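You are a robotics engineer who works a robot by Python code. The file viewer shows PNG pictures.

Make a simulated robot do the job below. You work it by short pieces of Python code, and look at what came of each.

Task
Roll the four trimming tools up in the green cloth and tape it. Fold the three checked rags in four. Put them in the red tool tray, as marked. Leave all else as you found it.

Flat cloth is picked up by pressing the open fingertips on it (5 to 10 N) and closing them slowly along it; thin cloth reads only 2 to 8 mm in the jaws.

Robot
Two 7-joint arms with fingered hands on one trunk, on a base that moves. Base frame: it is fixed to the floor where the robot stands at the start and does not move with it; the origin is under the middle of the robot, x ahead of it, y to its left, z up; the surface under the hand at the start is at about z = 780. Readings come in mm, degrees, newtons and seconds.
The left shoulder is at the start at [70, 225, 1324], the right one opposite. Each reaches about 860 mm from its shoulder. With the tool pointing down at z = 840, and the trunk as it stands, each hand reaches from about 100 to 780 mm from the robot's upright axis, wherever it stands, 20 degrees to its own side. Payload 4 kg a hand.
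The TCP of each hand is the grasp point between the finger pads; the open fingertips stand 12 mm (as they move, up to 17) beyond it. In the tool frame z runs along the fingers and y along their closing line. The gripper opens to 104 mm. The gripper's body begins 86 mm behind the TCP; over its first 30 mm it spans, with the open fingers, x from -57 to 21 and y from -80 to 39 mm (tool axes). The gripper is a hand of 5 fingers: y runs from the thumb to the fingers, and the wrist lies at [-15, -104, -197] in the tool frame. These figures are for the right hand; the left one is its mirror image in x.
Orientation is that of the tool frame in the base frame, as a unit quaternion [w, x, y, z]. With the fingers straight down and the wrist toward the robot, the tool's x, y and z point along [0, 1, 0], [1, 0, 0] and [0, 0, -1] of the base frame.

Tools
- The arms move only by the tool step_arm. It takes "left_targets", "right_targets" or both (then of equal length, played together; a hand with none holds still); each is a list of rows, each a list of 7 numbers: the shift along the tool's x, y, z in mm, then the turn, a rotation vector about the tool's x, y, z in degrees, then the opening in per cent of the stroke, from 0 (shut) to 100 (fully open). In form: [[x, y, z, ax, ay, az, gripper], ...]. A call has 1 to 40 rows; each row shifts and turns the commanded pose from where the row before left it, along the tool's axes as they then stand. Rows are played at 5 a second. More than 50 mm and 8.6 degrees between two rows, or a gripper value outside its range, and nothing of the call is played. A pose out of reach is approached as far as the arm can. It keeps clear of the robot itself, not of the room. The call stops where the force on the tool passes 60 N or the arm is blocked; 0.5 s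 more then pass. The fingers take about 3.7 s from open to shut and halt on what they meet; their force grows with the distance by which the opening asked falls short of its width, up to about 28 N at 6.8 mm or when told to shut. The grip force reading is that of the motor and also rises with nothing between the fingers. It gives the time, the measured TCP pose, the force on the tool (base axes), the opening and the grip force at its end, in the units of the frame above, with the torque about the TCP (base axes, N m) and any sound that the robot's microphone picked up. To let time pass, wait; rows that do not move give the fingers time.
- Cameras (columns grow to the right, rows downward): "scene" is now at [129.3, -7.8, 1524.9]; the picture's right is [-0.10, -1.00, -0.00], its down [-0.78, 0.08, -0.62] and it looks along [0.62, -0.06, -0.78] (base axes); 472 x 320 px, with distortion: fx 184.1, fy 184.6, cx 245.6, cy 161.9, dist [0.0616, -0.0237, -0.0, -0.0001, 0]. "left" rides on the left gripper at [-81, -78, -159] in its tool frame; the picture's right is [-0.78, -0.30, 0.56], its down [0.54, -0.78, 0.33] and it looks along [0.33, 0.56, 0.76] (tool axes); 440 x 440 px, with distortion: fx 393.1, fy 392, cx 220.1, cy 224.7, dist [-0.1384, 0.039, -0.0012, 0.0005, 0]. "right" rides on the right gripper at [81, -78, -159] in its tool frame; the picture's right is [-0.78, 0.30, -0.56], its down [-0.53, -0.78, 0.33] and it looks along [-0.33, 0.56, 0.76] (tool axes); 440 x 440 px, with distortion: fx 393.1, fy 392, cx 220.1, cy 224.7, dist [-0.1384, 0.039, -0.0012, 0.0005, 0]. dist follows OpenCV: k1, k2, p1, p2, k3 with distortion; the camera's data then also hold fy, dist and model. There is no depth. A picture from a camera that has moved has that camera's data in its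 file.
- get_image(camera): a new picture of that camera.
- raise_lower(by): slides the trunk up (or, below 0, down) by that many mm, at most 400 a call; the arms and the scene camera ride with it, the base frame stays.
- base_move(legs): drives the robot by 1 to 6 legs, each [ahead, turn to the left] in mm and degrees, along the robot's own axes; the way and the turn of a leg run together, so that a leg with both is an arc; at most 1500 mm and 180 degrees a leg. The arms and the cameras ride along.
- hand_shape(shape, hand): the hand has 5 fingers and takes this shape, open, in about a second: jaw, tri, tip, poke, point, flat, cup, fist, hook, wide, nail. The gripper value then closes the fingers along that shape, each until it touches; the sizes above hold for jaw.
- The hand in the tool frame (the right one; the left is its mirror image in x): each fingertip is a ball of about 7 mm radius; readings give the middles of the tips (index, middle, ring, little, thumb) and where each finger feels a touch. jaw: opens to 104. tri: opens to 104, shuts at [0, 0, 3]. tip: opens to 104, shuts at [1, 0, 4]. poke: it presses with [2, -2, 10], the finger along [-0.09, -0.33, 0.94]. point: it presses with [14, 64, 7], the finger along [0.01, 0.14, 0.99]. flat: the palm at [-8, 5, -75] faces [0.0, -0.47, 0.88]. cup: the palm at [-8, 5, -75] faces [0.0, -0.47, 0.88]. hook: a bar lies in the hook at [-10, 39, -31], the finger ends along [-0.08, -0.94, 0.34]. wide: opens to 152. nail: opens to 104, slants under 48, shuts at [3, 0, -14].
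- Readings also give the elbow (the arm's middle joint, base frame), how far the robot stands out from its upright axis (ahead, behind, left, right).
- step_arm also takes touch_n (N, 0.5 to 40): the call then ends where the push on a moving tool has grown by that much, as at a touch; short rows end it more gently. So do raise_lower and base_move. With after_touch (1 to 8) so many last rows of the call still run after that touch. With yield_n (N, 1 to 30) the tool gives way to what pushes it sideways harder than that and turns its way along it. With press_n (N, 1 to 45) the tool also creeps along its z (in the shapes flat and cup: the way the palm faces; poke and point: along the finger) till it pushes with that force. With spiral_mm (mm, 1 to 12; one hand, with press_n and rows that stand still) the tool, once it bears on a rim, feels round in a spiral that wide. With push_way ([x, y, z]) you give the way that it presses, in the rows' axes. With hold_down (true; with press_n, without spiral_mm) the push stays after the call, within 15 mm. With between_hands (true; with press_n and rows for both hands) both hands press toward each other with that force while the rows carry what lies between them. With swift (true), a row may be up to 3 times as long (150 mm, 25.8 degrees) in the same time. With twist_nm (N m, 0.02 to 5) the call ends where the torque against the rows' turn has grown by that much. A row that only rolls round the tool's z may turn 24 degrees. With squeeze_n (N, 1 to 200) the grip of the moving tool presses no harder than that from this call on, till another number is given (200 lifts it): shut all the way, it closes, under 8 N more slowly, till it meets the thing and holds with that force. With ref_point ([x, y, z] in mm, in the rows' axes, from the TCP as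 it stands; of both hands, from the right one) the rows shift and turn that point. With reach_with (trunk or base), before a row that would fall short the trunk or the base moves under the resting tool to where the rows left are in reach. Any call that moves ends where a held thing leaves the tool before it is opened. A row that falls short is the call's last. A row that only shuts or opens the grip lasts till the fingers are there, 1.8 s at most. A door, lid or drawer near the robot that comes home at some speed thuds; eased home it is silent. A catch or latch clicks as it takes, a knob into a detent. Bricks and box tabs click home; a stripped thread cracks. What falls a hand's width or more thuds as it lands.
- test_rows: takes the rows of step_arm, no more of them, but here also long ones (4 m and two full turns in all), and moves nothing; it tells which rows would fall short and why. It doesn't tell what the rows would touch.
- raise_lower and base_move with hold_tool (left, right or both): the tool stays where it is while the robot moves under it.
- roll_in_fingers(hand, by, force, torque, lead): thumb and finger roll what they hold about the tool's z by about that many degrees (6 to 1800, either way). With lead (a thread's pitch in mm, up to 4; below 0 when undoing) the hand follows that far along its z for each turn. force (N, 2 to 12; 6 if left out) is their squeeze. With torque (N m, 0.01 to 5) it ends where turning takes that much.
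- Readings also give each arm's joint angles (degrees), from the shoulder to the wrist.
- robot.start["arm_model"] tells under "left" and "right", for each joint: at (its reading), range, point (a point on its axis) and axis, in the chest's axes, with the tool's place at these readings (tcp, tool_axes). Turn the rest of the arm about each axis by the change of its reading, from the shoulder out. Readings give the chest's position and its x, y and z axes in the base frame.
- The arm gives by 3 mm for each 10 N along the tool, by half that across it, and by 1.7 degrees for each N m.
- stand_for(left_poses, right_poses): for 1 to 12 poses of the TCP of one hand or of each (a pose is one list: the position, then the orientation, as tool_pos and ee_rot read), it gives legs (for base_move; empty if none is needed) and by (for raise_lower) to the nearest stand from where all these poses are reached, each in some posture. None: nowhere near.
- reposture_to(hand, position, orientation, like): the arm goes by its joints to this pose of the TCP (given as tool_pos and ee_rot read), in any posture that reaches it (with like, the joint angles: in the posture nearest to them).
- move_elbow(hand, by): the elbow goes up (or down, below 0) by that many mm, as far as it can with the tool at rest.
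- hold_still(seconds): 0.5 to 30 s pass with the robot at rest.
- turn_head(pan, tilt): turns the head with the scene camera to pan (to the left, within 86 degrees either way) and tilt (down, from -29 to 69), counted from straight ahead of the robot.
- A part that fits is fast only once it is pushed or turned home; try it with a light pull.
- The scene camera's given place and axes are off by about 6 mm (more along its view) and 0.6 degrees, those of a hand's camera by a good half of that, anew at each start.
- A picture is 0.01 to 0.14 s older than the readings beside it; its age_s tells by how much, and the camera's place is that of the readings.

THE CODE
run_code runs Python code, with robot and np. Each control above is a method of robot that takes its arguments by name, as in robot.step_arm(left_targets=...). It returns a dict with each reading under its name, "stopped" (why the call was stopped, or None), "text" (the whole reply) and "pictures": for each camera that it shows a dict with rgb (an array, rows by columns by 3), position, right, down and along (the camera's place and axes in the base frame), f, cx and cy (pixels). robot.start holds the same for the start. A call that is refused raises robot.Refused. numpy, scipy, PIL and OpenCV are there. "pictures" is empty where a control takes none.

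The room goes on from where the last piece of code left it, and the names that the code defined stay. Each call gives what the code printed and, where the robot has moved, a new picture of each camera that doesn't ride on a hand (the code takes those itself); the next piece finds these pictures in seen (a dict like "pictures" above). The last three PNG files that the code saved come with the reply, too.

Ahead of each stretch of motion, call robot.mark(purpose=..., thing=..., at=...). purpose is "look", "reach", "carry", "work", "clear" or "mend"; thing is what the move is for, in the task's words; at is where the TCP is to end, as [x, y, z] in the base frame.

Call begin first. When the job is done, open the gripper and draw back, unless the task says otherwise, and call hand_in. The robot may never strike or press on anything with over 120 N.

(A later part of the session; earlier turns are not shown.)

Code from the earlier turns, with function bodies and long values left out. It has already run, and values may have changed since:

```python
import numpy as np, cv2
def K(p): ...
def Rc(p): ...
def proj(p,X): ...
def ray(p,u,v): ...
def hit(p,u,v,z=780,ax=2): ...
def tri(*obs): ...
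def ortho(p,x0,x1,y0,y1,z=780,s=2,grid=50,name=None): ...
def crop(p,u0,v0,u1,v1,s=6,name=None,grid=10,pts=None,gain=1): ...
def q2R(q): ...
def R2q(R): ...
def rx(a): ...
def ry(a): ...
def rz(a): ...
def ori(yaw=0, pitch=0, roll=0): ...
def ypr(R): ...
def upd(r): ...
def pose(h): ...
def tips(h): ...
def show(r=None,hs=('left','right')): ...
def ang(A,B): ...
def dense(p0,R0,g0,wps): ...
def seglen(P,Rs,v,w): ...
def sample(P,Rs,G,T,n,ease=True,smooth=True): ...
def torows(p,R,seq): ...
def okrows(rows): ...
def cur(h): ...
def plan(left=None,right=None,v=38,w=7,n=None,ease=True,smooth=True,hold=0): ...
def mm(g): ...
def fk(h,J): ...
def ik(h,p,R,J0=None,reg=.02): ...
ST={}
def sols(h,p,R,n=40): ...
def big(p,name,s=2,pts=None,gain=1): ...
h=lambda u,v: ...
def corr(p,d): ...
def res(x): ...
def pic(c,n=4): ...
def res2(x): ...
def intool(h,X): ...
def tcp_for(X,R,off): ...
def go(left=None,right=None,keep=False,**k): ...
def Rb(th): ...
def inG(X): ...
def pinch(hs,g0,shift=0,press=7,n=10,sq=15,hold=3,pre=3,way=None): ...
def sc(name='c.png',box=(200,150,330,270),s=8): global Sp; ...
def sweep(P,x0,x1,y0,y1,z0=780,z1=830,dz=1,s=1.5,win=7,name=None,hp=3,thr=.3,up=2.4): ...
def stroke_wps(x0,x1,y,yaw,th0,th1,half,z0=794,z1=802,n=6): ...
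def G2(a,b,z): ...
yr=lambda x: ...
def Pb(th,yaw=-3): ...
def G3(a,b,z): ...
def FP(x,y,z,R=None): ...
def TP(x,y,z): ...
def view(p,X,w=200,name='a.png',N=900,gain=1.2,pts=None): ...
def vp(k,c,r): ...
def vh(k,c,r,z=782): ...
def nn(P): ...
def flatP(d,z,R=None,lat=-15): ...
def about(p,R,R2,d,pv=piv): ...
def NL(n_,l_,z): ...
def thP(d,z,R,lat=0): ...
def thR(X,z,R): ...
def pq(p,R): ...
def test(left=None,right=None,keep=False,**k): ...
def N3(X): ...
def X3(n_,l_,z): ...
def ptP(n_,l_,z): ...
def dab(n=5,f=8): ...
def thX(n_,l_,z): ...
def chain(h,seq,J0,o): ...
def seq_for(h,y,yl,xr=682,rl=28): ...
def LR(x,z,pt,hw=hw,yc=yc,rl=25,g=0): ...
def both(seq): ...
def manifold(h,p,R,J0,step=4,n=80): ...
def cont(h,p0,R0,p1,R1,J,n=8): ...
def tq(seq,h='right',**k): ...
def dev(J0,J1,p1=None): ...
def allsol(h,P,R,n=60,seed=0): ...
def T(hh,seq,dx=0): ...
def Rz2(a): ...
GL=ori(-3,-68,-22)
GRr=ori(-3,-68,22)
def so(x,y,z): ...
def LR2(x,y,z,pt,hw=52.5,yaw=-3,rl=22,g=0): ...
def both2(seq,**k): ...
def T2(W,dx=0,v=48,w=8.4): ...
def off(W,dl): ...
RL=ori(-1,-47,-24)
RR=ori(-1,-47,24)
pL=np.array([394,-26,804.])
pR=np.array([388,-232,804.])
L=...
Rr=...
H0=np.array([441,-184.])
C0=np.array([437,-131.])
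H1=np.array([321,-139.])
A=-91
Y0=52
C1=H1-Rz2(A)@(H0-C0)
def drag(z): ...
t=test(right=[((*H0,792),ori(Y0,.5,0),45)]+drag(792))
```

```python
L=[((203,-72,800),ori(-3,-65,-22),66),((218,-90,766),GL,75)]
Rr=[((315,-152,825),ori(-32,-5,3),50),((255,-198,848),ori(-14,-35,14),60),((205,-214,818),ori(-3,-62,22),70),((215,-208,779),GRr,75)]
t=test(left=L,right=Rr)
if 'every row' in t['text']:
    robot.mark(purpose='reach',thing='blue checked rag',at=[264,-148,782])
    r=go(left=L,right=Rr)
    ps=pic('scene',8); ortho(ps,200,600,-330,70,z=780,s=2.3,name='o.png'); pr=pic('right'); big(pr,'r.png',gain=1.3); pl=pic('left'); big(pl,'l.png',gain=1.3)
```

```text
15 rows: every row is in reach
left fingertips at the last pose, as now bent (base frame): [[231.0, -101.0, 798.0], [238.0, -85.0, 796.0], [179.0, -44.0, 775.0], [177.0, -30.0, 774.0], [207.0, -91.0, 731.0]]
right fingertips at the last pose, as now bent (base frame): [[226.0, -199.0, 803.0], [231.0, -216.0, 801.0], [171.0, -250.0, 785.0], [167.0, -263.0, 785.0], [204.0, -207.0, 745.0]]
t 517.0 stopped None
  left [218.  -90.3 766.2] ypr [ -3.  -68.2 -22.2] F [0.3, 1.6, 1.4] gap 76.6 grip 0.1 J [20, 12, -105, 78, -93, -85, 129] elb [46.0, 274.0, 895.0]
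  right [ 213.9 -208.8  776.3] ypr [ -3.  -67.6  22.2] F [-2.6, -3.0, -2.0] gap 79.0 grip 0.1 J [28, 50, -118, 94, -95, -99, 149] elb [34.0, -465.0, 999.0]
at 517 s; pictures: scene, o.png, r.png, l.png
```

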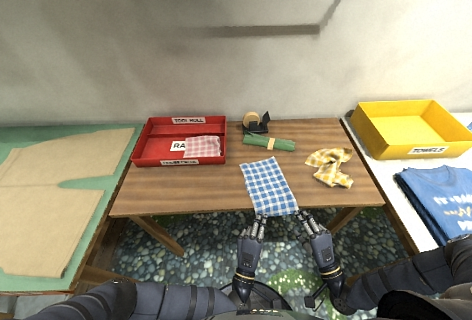

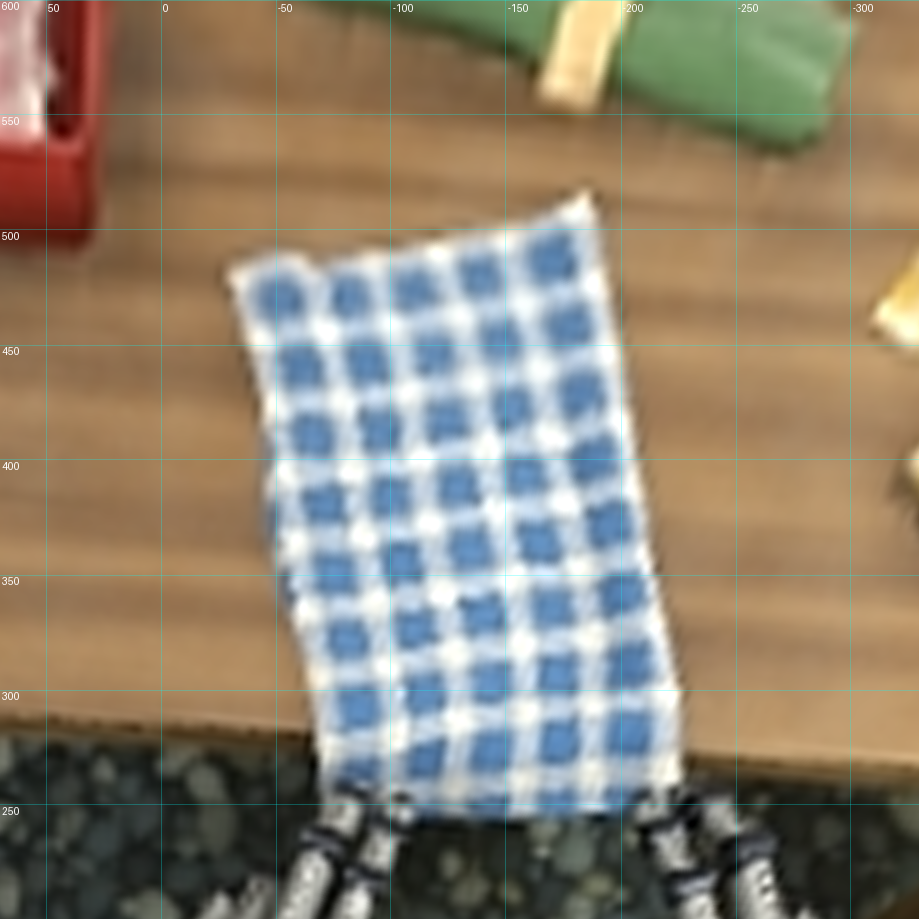

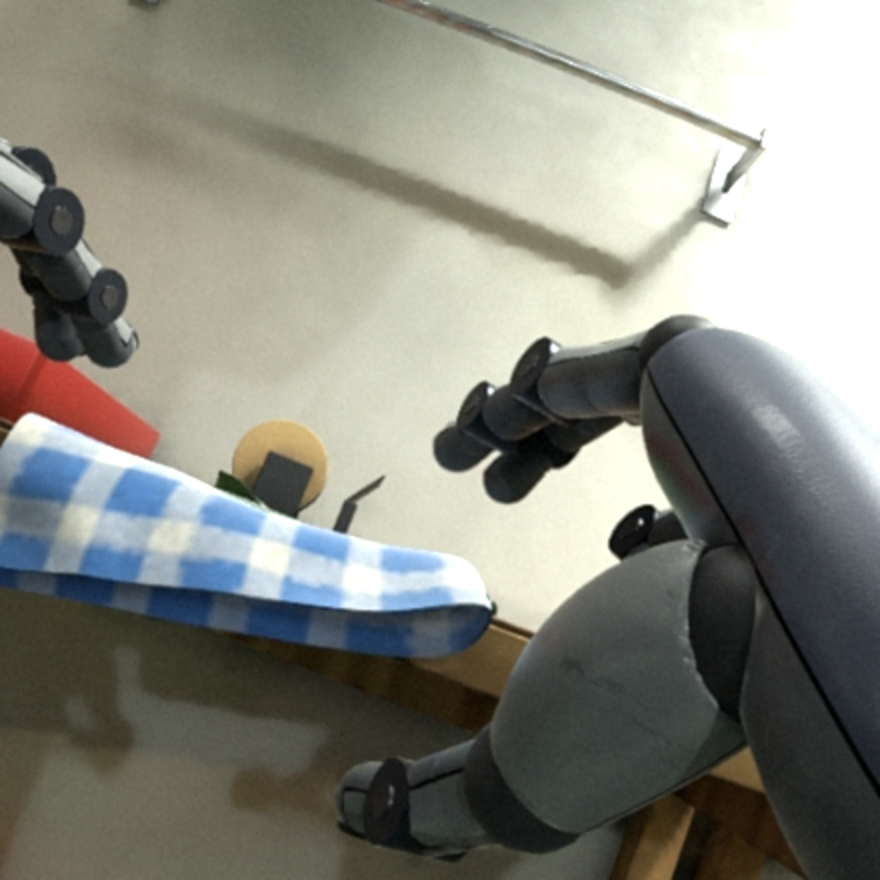

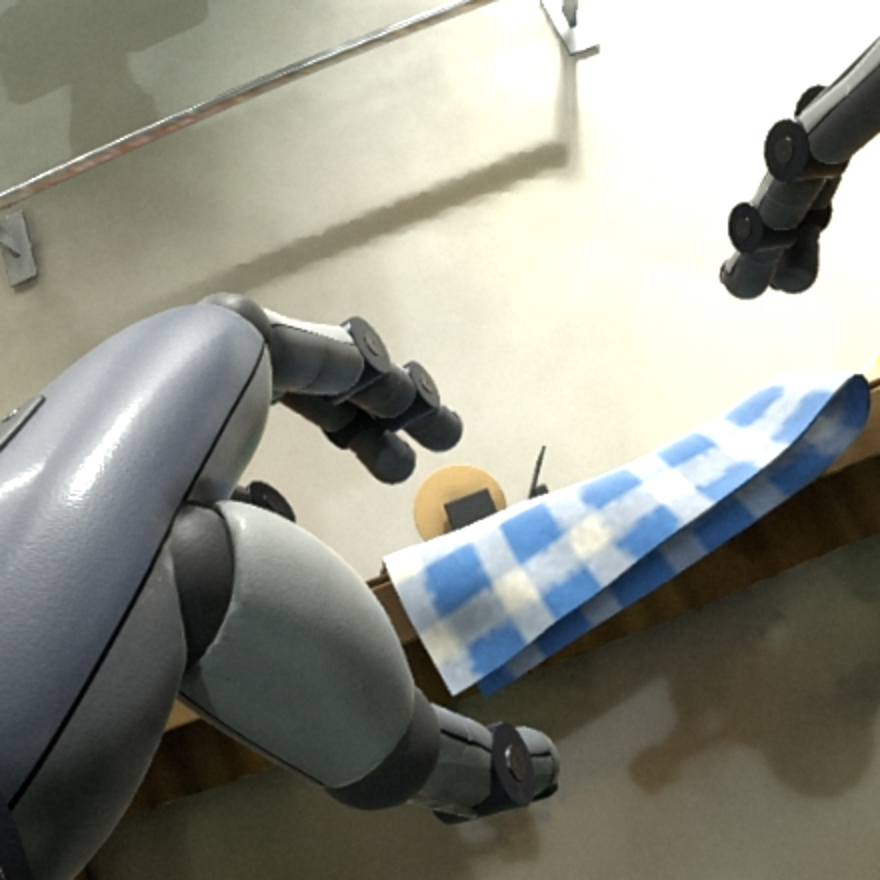

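```python
print('loop',tri((pr,*h(490,610)),(pl,*h(867,384))))
for x in(255,262,268): print(x,'Ltop',hit(pl,*h(453,694),x,0).round(),'Lbot',hit(pl,*h(485,696),x+3,0).round(),'bot@-105',hit(pl,*h(560,648),x,0).round(),'Rbot',hit(pr,*h(400,657),x-8,0).round())
print('edge on table',hit(pl,*h(385,558),281,0).round())
# edge point seen by both hand cameras: dark/blue check boundary
print(tri((pl,*h(667,541)),(pr,*h(182,588))))
```

```text
loop (array([ 246.5, -226.7,  778.6]), [1.7, 1.7])
255 Ltop [255. -77. 738.] Lbot [258. -86. 734.] bot@-105 [ 255. -111.  739.] Rbot [ 247. -207.  759.]
262 Ltop [262. -77. 737.] Lbot [265. -86. 733.] bot@-105 [ 262. -112.  738.] Rbot [ 254. -208.  758.]
268 Ltop [268. -77. 737.] Lbot [271. -85. 732.] bot@-105 [ 268. -112.  738.] Rbot [ 260. -209.  758.]
edge on table [281. -70. 785.]
(array([ 231.1, -146.6,  756.2]), [0.3, 0.3])
at 517 s; pictures: none, as the robot has not moved
```

```python
L=[((245,-101,763),GL,75),((288,-104,764),GL,75)]; Rr=[((240,-206,778),GRr,75),((277,-206,778),GRr,75)]
r=go(left=L,right=Rr,n=7,touch_n=8)
if not r['stopped']:
    L=[((282,-104,774),GL,55),((269,-104,781),GL,26),((257,-104,786),GL,0)]; Rr=[((274,-206,780),GRr,55),((269,-206,783),GRr,26),((264,-206,785),GRr,0)]
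    r=go(left=L[:1],right=Rr[:1],n=4,ease=False,keep=True,quiet=True,squeeze_n=8)
    r=go(left=L[1:],right=Rr[1:],n=11,ease=False,keep=True,hold=2,squeeze_n=8)
    print(tips('left').round(),tips('right').round())
pr=pic('right'); big(pr,'r.png',gain=1.3); pl=pic('left'); big(pl,'l.png',gain=1.3)
```

```text
t 520.4 stopped None
  left [ 288.4 -104.1  763.6] ypr [ -2.9 -67.6 -22.2] F [-1.1, 1.1, 0.3] gap 76.6 grip 0.0 J [25, 9, -101, 71, -89, -79, 134] elb [73.0, 255.0, 903.0]
  right [ 276.9 -205.9  777.3] ypr [ -3.  -68.1  22.2] F [-2.0, -0.8, -1.1] gap 79.0 grip 0.0 J [33, 48, -115, 90, -90, -93, 152] elb [58.0, -458.0, 1003.0]
t 525.0 stopped None
  left [ 257.4 -103.1  785.7] ypr [ -3.  -67.7 -22. ] F [-0.1, 1.7, 0.8] gap 0.0 grip 6.1 J [24, 11, -102, 80, -89, -81, 127] elb [66.0, 270.0, 902.0]
  right [ 264.1 -205.8  785.3] ypr [ -3.2 -68.2  22.5] F [-1.5, -0.8, 2.3] gap 0.0 grip 7.9 J [33, 49, -116, 93, -92, -94, 151] elb [53.0, -464.0, 1007.0]
   * left_mean force: [-0.01, 1.67, 0.69]
   * right_mean force: [-1.52, -1.65, 0.87]
[[ 258. -115.  788.]
 [ 267.  -97.  786.]
 [ 219.  -57.  795.]
 [ 216.  -44.  795.]
 [ 256. -104.  774.]] [[ 266. -195.  788.]
 [ 275. -212.  788.]
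 [ 221. -248.  795.]
 [ 218. -262.  794.]
 [ 265. -204.  774.]]
at 525 s; pictures: scene, r.png, l.png
```

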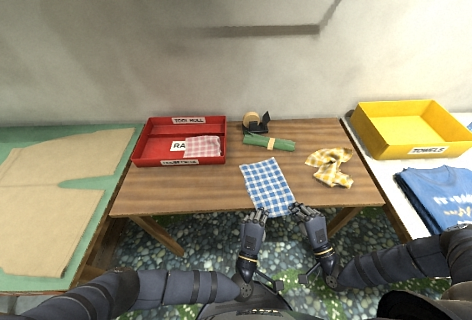

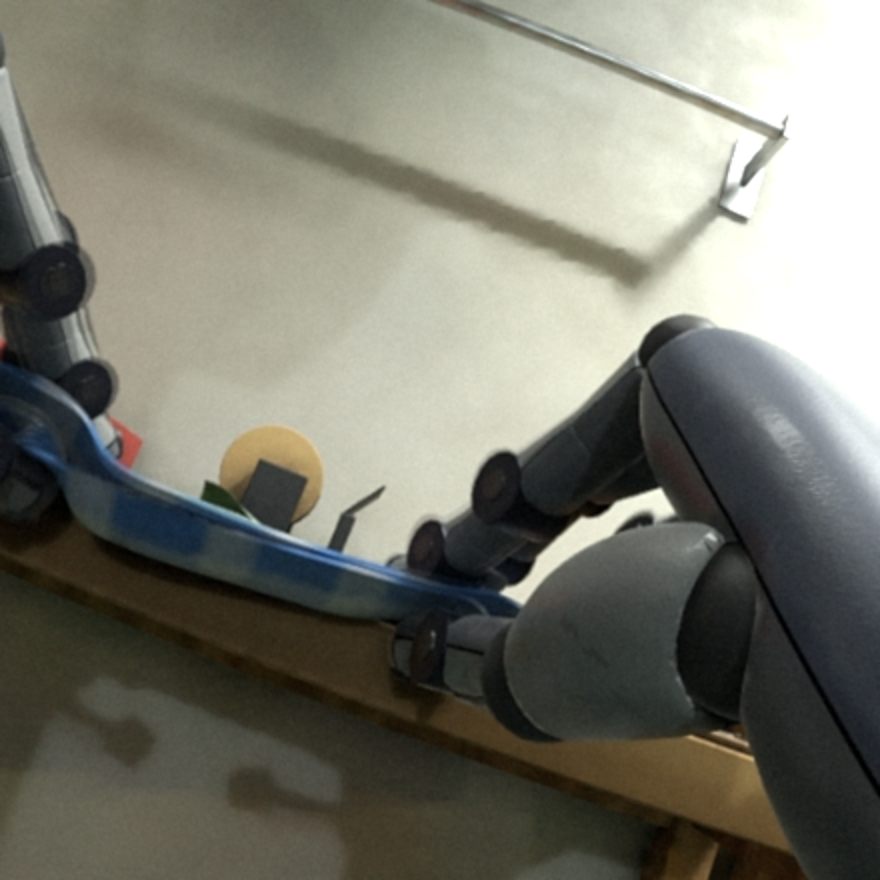

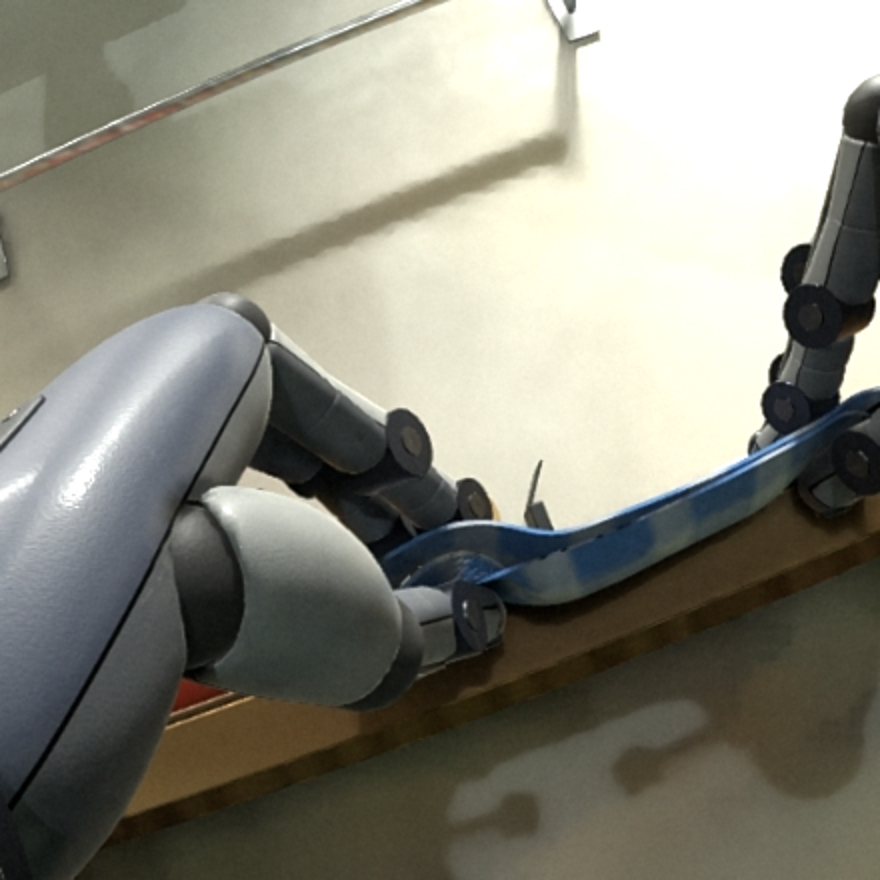

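```python
W=both2([(266,-154,818,-66),(298,-145,895,-60),(362,-120,1000,-54),(420,-70,1085,-50)],hw=52)
W['left'][0]=(W['left'][0][0]+[-5,0,0],)+W['left'][0][1:]; W['right'][0]=(W['right'][0][0]+[4,0,0],)+W['right'][0][1:]
t=test(**W)
if 'every row' in t['text']:
    robot.mark(purpose='carry',thing='blue checked rag',at=[420,-70,1085])
    r=go(**W,v=24)
    pr=pic('right'); big(pr,'r.png',gain=1.3); pl=pic('left'); big(pl,'l.png',gain=1.3); ps=pic('scene'); view(ps,[420,-70,940],500,'a.png',gain=1.4)
def R3(a): M=np.eye(3); M[:2,:2]=Rz2(a); return M
def T3(W,B,v=48,w=8.4):
    bx,by,th=ST['robot x, y, heading']; M=R3(th-B[2])
    T2({hh:[(M@(np.array(p,float)-[B[0],B[1],0])+[bx,by,0],M@R,g) for p,R,g in W[hh]] for hh in W},0,v,w)
Wt=both2([(530,295,1100,-50),(524,297,1025,-48),(645,292,905,-45),(610,294,875,-32),(580,296,820,-20),(530,296,950,-25)],hw=52)
for B in[(-20,4,0),(-20,18,15),(0,25,20)]: print(B); T3(Wt,B)
```

```text
12 rows: every row is in reach
left fingertips at the last pose, as now bent (base frame): [[424.0, -29.0, 1089.0], [430.0, -11.0, 1084.0], [385.0, 29.0, 1109.0], [384.0, 42.0, 1111.0], [419.0, -19.0, 1076.0]]
right fingertips at the last pose, as now bent (base frame): [[421.0, -111.0, 1085.0], [429.0, -127.0, 1082.0], [377.0, -164.0, 1108.0], [375.0, -177.0, 1109.0], [416.0, -119.0, 1073.0]]
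t 529.4 stopped None
  left [ 422.4  -18.  1085.8] ypr [ -3.3 -49.9 -21.6] F [0.0, 2.2, 2.1] gap 0.0 grip 8.4 J [56, 31, -71, 125, -16, -67, 86] elb [184.0, 378.0, 1044.0]
  right [ 419.1 -120.5 1083.7] ypr [ -2.9 -49.8  21.6] F [-1.3, -1.7, -0.6] gap 0.0 grip 7.5 J [78, 57, -96, 134, -18, -63, 111] elb [126.0, -492.0, 1162.0]
(-20, 4, 0)
0 34 ['every row is in reach']
(-20, 18, 15)
0 28 ['every row is in reach']
(0, 25, 20)
0 26 ['every row is in reach']
at 530 s; pictures: scene, r.png, l.png, a.png
```

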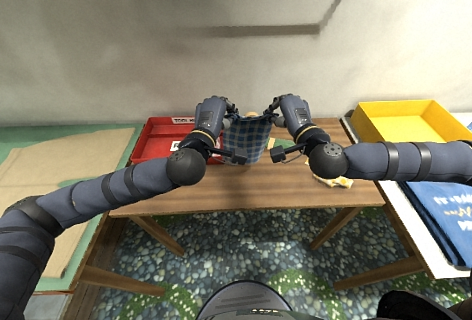

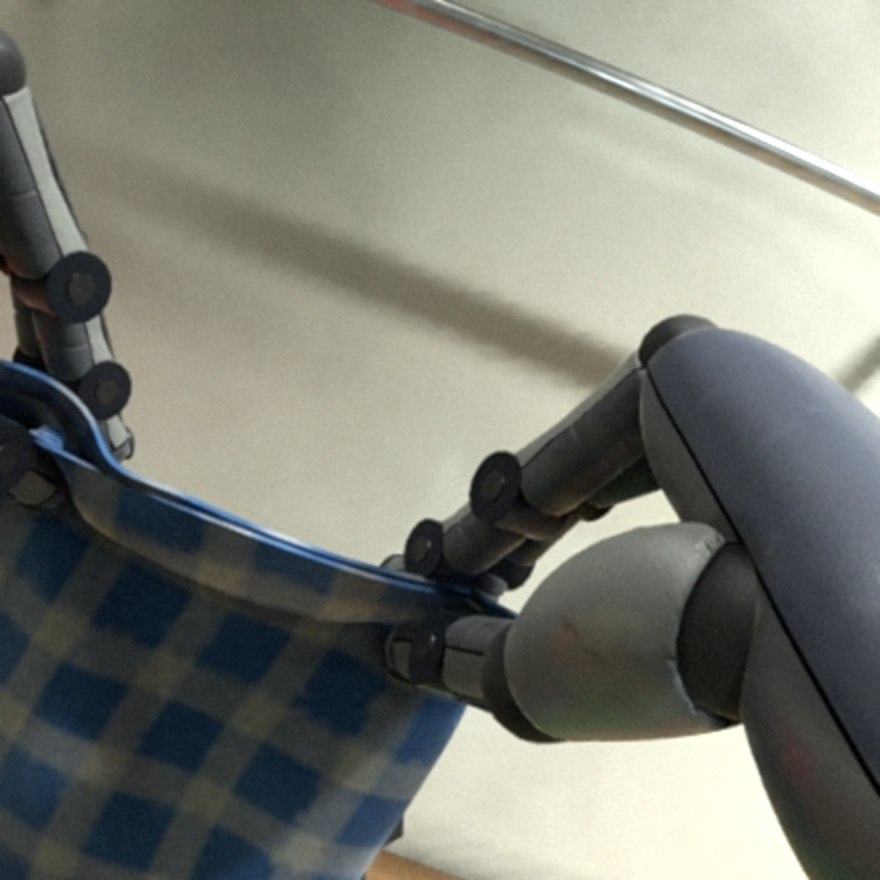

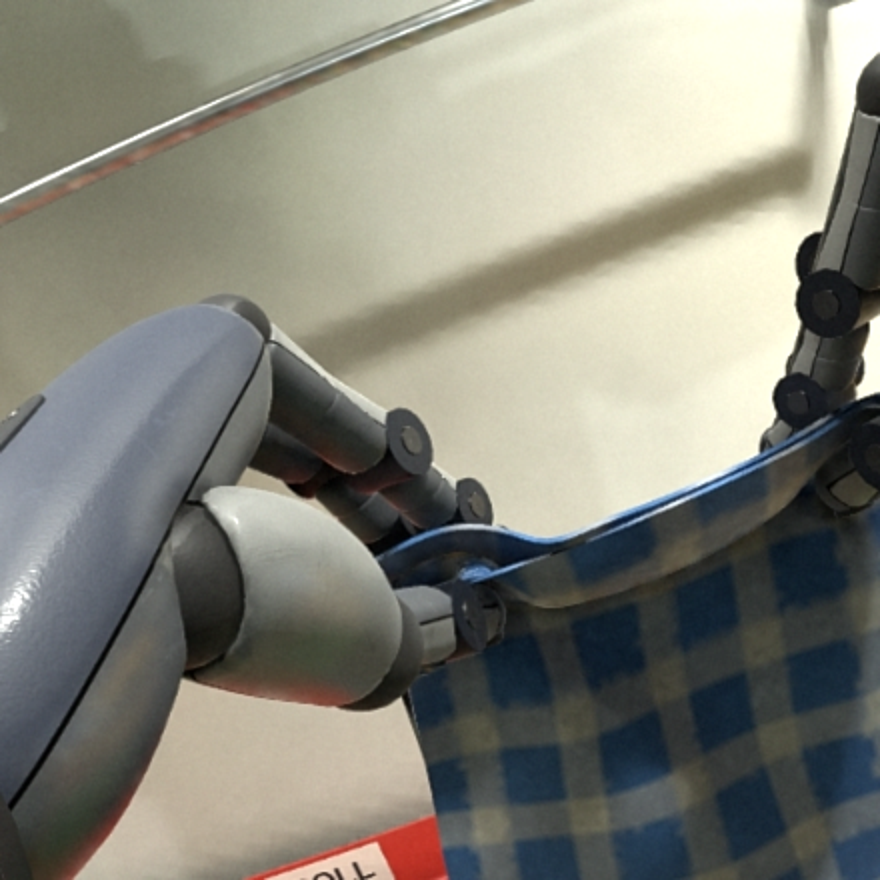

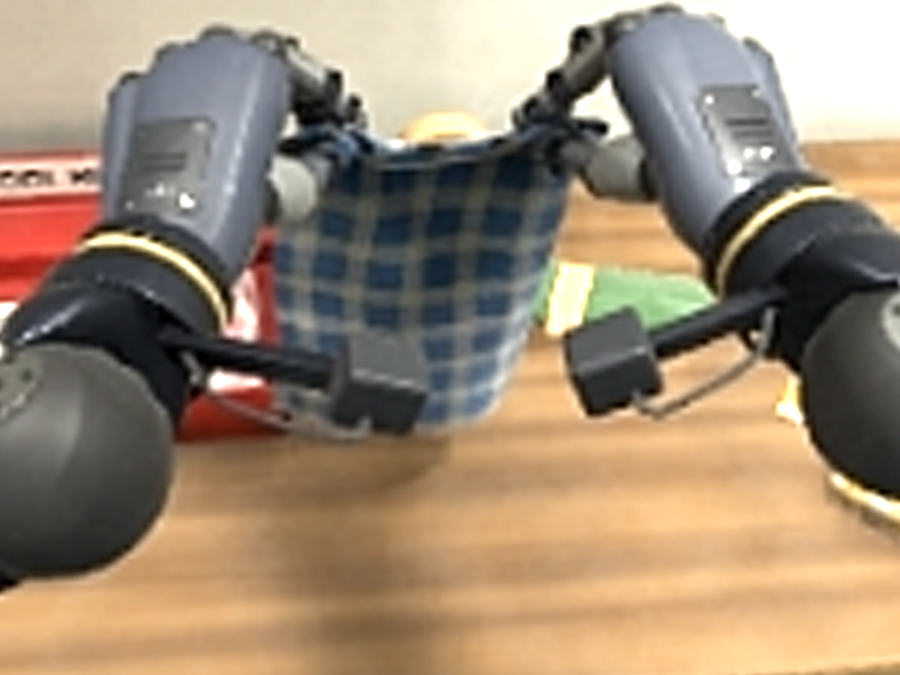

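```python
for x in(425,440): print(x,[hit(*vp('a',*q),x,0).round().tolist() for q in[(490,412),(282,415),(275,300),(535,300),(572,185)]])
print([hit(pl,*h(*q),428,0).round().tolist() for q in[(408,700),(445,870)]],[hit(pr,*h(*q),425,0).round().tolist() for q in[(465,708),(365,878)]])
```

```text
425 [[425.0, -96.0, 863.0], [425.0, 29.0, 883.0], [425.0, 22.0, 978.0], [425.0, -118.0, 957.0], [425.0, -133.0, 1037.0]]
440 [[440.0, -99.0, 844.0], [440.0, 30.0, 864.0], [440.0, 23.0, 963.0], [440.0, -122.0, 941.0], [440.0, -137.0, 1024.0]]
[[428.0, 6.0, 1059.0], [428.0, 16.0, 1008.0]] [[425.0, -137.0, 1058.0], [425.0, -131.0, 1001.0]]
at 530 s; pictures: none, as the robot has not moved
```

```python
robot.mark(purpose='carry',thing='blue checked rag',at=[520,290,1047])
W=off(both2([(420,290,1100,-50)],hw=52),[(0,0,-10)]); t=test(**W)
if 'every row' in t['text']:
    r=go(**W,v=30)
    r=upd(robot.base_move(legs=[[112,0]])); show(r)
    if not r['stopped']:
        W=off(both2([(528,290,1047,-48)],hw=52),[(0,0,-10)]); r=go(**W,v=18)
    pl=pic('left'); big(pl,'l.png',gain=1.3); ps=pic('scene',8); view(ps,[545,290,850],380,'a.png',gain=1.5)
```

```text
12 rows: every row is in reach
left fingertips at the last pose, as now bent (base frame): [[423.0, 331.0, 1092.0], [429.0, 349.0, 1087.0], [382.0, 392.0, 1118.0], [381.0, 405.0, 1117.0], [418.0, 341.0, 1080.0]]
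right fingertips at the last pose, as now bent (base frame): [[418.0, 248.0, 1101.0], [425.0, 232.0, 1098.0], [371.0, 192.0, 1130.0], [371.0, 179.0, 1128.0], [413.0, 240.0, 1089.0]]
t 533.5 stopped None
  left [ 421.4  342.7 1087.5] ypr [ -2.4 -50.  -22.2] F [1.4, 0.5, 1.8] gap 0.0 grip 8.3 J [35, 93, -52, 118, -72, -17, 171] elb [-51.0, 556.0, 1211.0]
  right [ 416.1  237.9 1099.4] ypr [ -2.9 -49.8  22.2] F [-3.8, -1.3, -1.6] gap 0.0 grip 7.7 J [78, -10, -92, 91, -11, -87, 104] elb [252.0, -148.0, 1136.0]
t 535.2 stopped None
  left [ 533.7  342.1 1087. ] ypr [ -2.3 -50.  -22.3] F [-1.4, 1.3, 1.2] gap 0.0 grip 7.7 J [35, 93, -52, 118, -72, -17, 171] elb [60.0, 555.0, 1212.0]
  right [ 528.7  237.7 1097.7] ypr [ -2.8 -49.9  22.1] F [-2.9, -2.0, -1.7] gap 0.0 grip 8.1 J [78, -10, -92, 91, -11, -87, 104] elb [362.0, -148.0, 1136.0]
t 536.7 stopped None
  left [ 529.4  340.9 1037.8] ypr [ -2.7 -48.1 -21.6] F [-0.8, 1.9, 1.6] gap 0.0 grip 7.9 J [32, 90, -56, 116, -77, -20, 172] elb [69.0, 555.0, 1196.0]
  right [ 524.1  238.3 1047.6] ypr [ -3.1 -48.3  22.1] F [-2.6, -1.5, -1.0] gap 0.0 grip 8.3 J [70, -10, -93, 89, -17, -85, 104] elb [351.0, -148.0, 1095.0]
at 539 s; pictures: scene, l.png, a.png
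```

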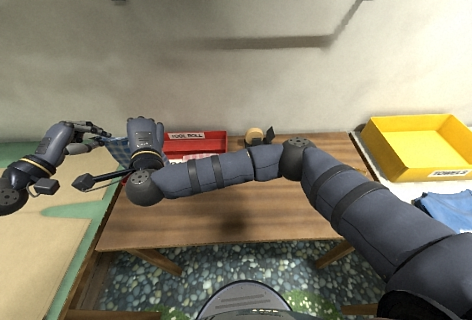

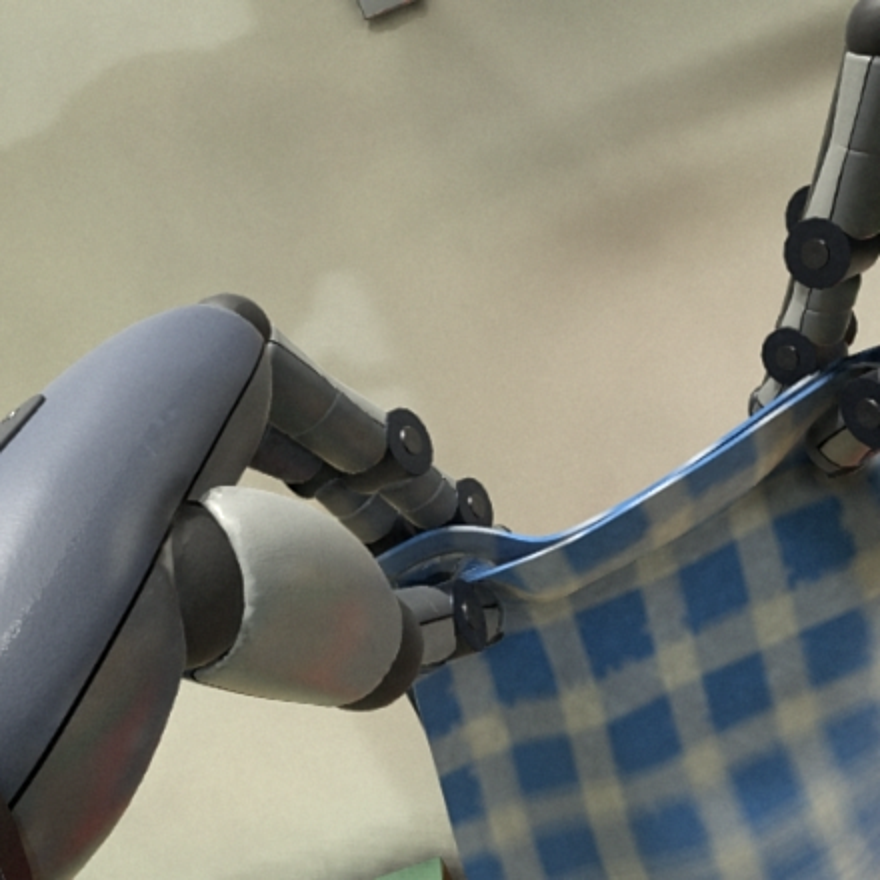

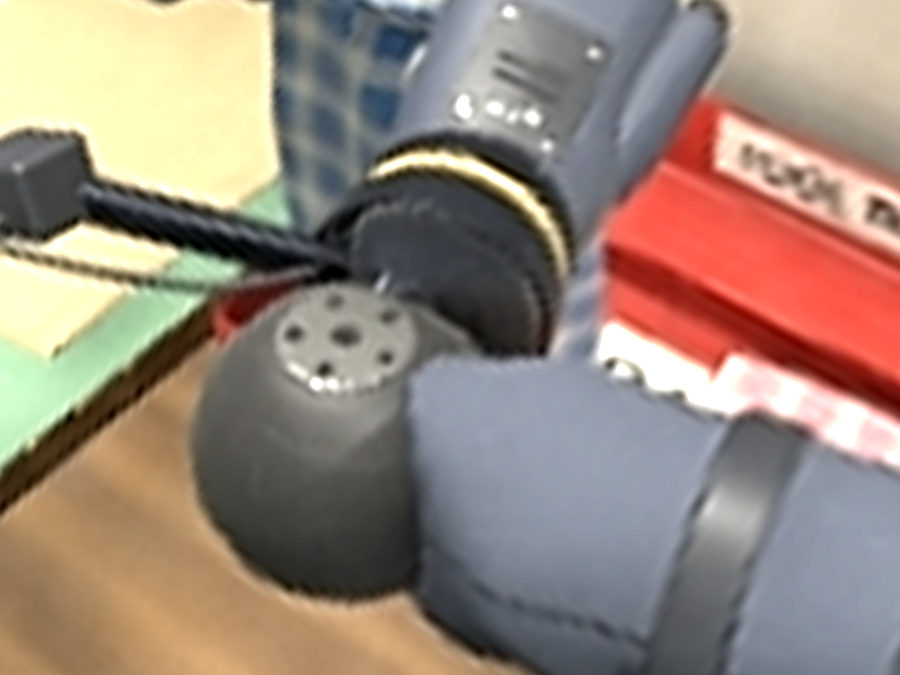

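```python
for x in(535,548,560): print(x,[hit(*vp('a',*q),x,0).round().tolist() for q in[(272,60),(282,165),(293,225),(604,270),(592,350)]],[hit(pl,*h(*q),x,0).round().tolist() for q in[(415,700),(462,872)]])
Wl=off(both2([(532,288,1026,-48),(563,288,991,-47),(650,286,905,-45)],hw=52),[(0,0,-10)]*3); t=test(**Wl)
```

```text
535 [[535.0, 367.0, 969.0], [535.0, 366.0, 915.0], [535.0, 363.0, 884.0], [535.0, 214.0, 939.0], [535.0, 217.0, 895.0]] [[535.0, 363.0, 1010.0], [535.0, 371.0, 956.0]]
548 [[548.0, 378.0, 956.0], [548.0, 378.0, 901.0], [548.0, 374.0, 868.0], [548.0, 221.0, 925.0], [548.0, 224.0, 879.0]] [[548.0, 365.0, 1004.0], [548.0, 373.0, 947.0]]
560 [[560.0, 389.0, 943.0], [560.0, 388.0, 887.0], [560.0, 385.0, 853.0], [560.0, 228.0, 912.0], [560.0, 230.0, 865.0]] [[560.0, 367.0, 999.0], [560.0, 376.0, 938.0]]
8 rows: left hand would fall short: row 1 (row 1: joint 7 at its end (1 is at the shoulder); short by 6.0 mm and 1.0 degrees; another posture of the arm reaches the last pose; with reach_with the robot looks for a place from which the rows are in reach)
left fingertips at the last pose, as now bent (base frame): [[654.0, 326.0, 898.0], [660.0, 343.0, 893.0], [616.0, 387.0, 928.0], [616.0, 400.0, 927.0], [649.0, 335.0, 887.0]]
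right fingertips at the last pose, as now bent (base frame): [[648.0, 244.0, 907.0], [656.0, 227.0, 903.0], [604.0, 187.0, 939.0], [604.0, 175.0, 938.0], [642.0, 235.0, 894.0]]
at 539 s; pictures: scene
```

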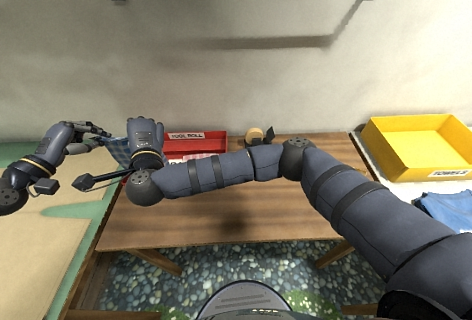

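```python
for pts in[(-44,-42,-40),(-42,-38,-36)]:
    Wl=off(both2([(532,288,1026,pts[0]),(563,288,991,pts[1]),(650,286,905,pts[2])],hw=52),[(0,0,-10)]*3)
    Wf=both2([(622,287,878,-32),(596,288,846,-25),(585,289,820,-20),(545,290,870,-15),(525,290,950,-25)],hw=52)
    t=test(**Wl); T2({k:Wl[k]+Wf[k] for k in Wl},0,30,6)
```

```text
8 rows: every row is in reach
left fingertips at the last pose, as now bent (base frame): [[654.0, 326.0, 898.0], [660.0, 343.0, 892.0], [619.0, 386.0, 931.0], [619.0, 399.0, 931.0], [648.0, 335.0, 887.0]]
right fingertips at the last pose, as now bent (base frame): [[649.0, 244.0, 906.0], [656.0, 227.0, 902.0], [608.0, 187.0, 942.0], [607.0, 175.0, 941.0], [641.0, 235.0, 895.0]]
0 15 ['left hand would fall short: row 1 (row 1: joint 7 at its end (1 is at the shoulder); short by 27.0 mm and 4.0 degrees; another posture of the arm reaches the last pose; with reach_with the robot looks for a place from which the ro']
8 rows: every row is in reach
left fingertips at the last pose, as now bent (base frame): [[654.0, 326.0, 897.0], [659.0, 343.0, 892.0], [622.0, 386.0, 934.0], [622.0, 399.0, 933.0], [647.0, 335.0, 887.0]]
right fingertips at the last pose, as now bent (base frame): [[648.0, 244.0, 906.0], [655.0, 227.0, 901.0], [610.0, 187.0, 945.0], [609.0, 175.0, 944.0], [640.0, 235.0, 895.0]]
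0 16 ['every row is in reach']
at 539 s; pictures: scene
```

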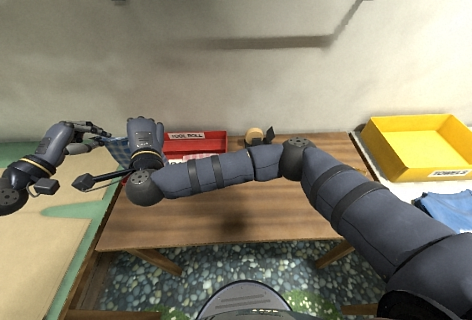

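```python
robot.mark(purpose='work',thing='blue checked rag',at=[650,286,903])
t=test(**Wl,v=18)
if 'every row' in t['text']:
    r=go(**Wl,v=18)
    pr=pic('right'); big(pr,'r.png',gain=1.3); pl=pic('left'); big(pl,'l.png',gain=1.3); ps=pic('scene',8); view(ps,[580,290,810],340,'a.png',gain=1.4)
```

```text
13 rows: every row is in reach
left fingertips at the last pose, as now bent (base frame): [[654.0, 326.0, 898.0], [660.0, 343.0, 892.0], [622.0, 386.0, 934.0], [622.0, 399.0, 933.0], [647.0, 335.0, 887.0]]
right fingertips at the last pose, as now bent (base frame): [[649.0, 244.0, 906.0], [655.0, 227.0, 901.0], [610.0, 187.0, 945.0], [609.0, 174.0, 944.0], [641.0, 235.0, 895.0]]
t 542.2 stopped None
  left [652.2 336.5 895.1] ypr [ -3.4 -36.2 -22.1] F [-0.8, 2.4, 2.3] gap 0.0 grip 7.5 J [30, 54, -40, 78, -59, 10, 136] elb [168.0, 484.0, 1035.0]
  right [647.2 233.1 905. ] ypr [ -3.2 -35.7  21.9] F [-3.8, -2.0, -0.5] gap 0.0 grip 7.9 J [64, -16, -93, 50, -14, -52, 113] elb [327.0, -118.0, 1063.0]
at 542 s; pictures: scene, r.png, l.png, a.png
```

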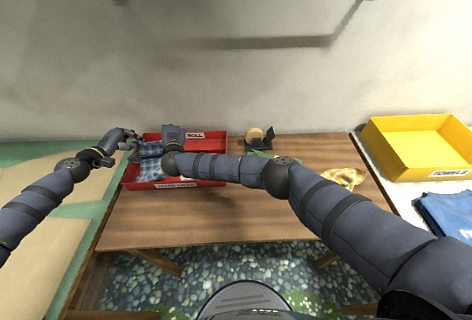

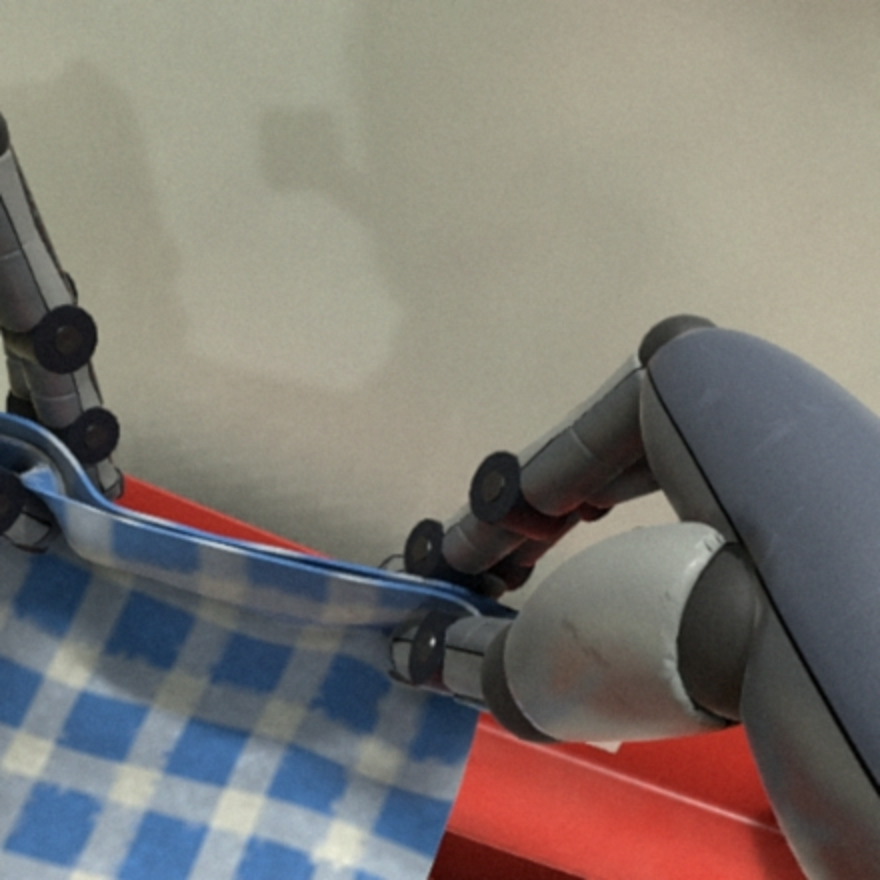

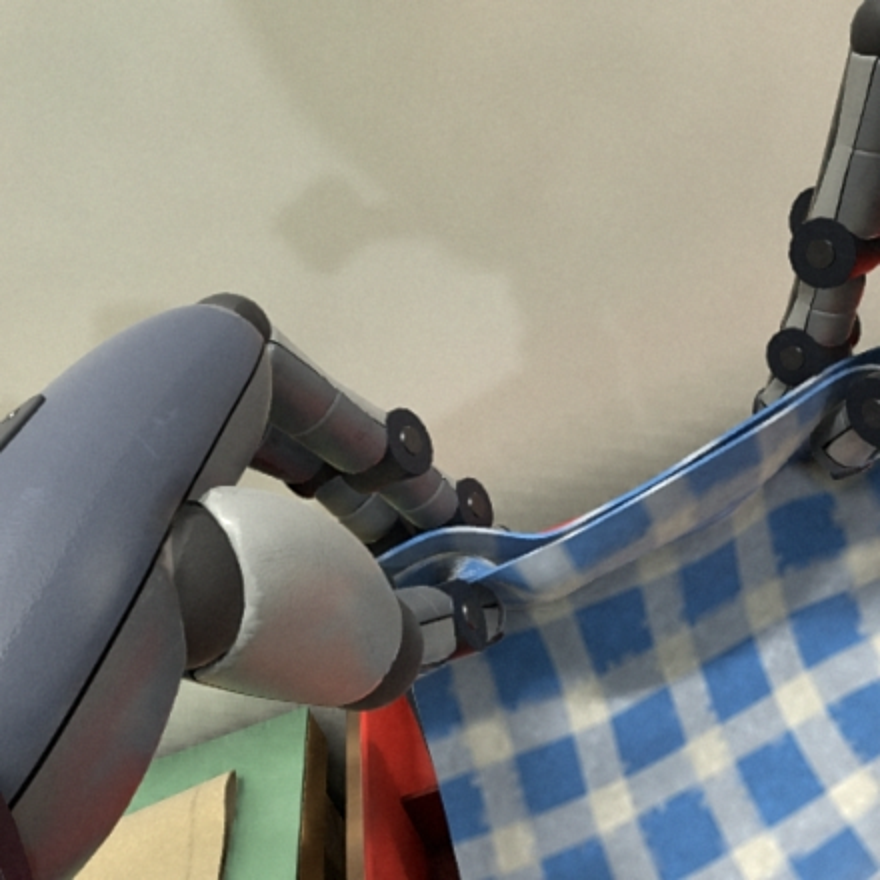

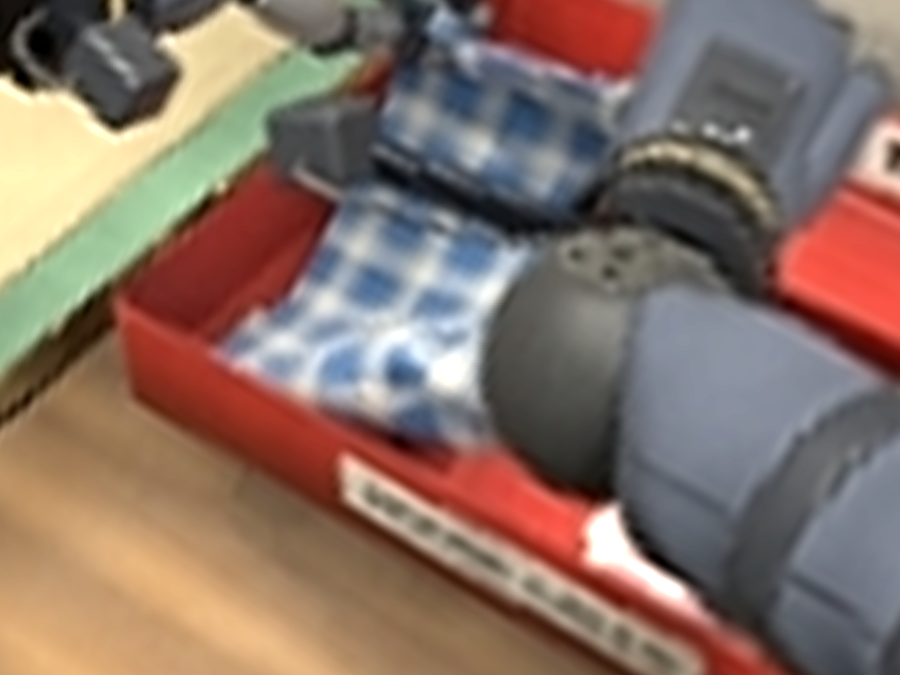

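```python
for z in(787,798): print(z,[vh('a',*q,z).round().tolist() for q in[(222,348),(255,312),(290,300),(345,195),(320,405),(400,437),(480,447)]])
ortho(ps,480,760,150,430,z=788,s=3,name='o.png')
```

```text
787 [[546.0, 374.0, 787.0], [568.0, 374.0, 787.0], [581.0, 366.0, 787.0], [644.0, 382.0, 787.0], [542.0, 324.0, 787.0], [545.0, 290.0, 787.0], [557.0, 262.0, 787.0]]
798 [[538.0, 367.0, 798.0], [560.0, 367.0, 798.0], [573.0, 360.0, 798.0], [634.0, 375.0, 798.0], [534.0, 318.0, 798.0], [537.0, 284.0, 798.0], [549.0, 257.0, 798.0]]
at 542 s; pictures: o.png
```

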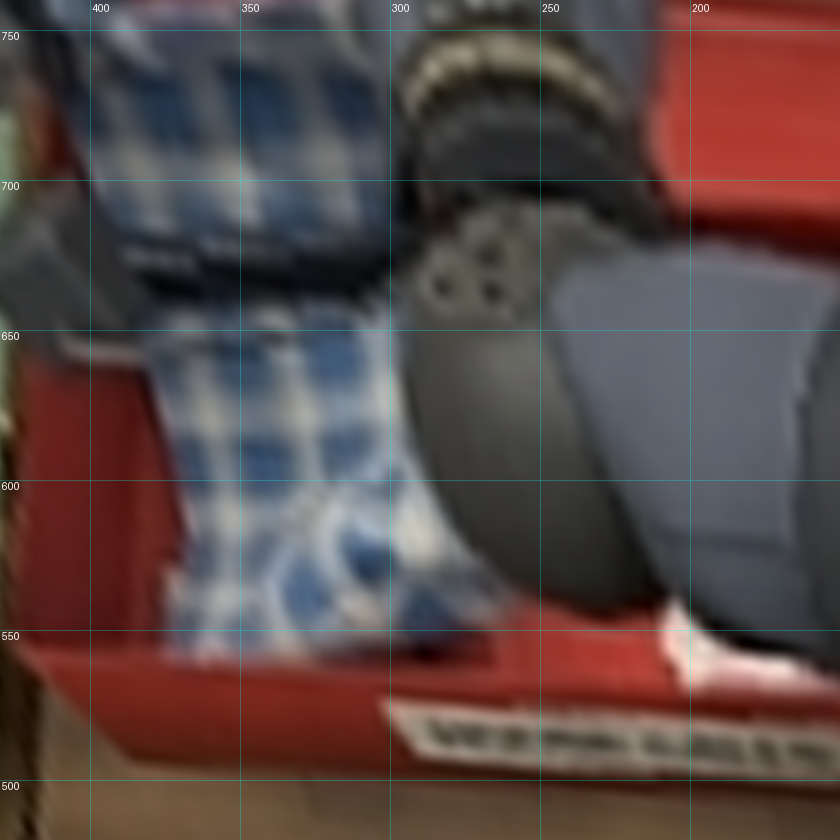

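```python
Wf=off(both2([(625,288,882,-28),(605,290,856,-20)],hw=52),[(0,0,-7),(0,0,-4)]); t=test(**Wf)
if 'every row' in t['text']:
    r=go(**Wf,v=16)
    pr=pic('right'); big(pr,'r.png',gain=1.3); pl=pic('left'); big(pl,'l.png',gain=1.3); ps=pic('scene',8); view(ps,[580,290,810],340,'a.png',gain=1.4)
```

```text
3 rows: every row is in reach
left fingertips at the last pose, as now bent (base frame): [[610.0, 331.0, 854.0], [614.0, 348.0, 847.0], [589.0, 391.0, 899.0], [588.0, 404.0, 898.0], [601.0, 341.0, 846.0]]
right fingertips at the last pose, as now bent (base frame): [[603.0, 249.0, 857.0], [608.0, 232.0, 850.0], [578.0, 191.0, 903.0], [577.0, 178.0, 902.0], [593.0, 240.0, 848.0]]
t 544.0 stopped None
  left [607.5 342.8 852.1] ypr [ -2.8 -19.8 -22. ] F [0.3, 0.0, 1.4] gap 0.0 grip 7.5 J [62, 65, -90, 83, -55, 3, 158] elb [190.0, 515.0, 1128.0]
  right [601.6 238.7 855.8] ypr [ -3.1 -20.2  22.2] F [-2.6, 0.6, 0.0] gap 0.0 grip 8.4 J [61, -15, -90, 54, 1, -54, 105] elb [323.0, -123.0, 1051.0]
at 544 s; pictures: scene, r.png, l.png, a.png
```

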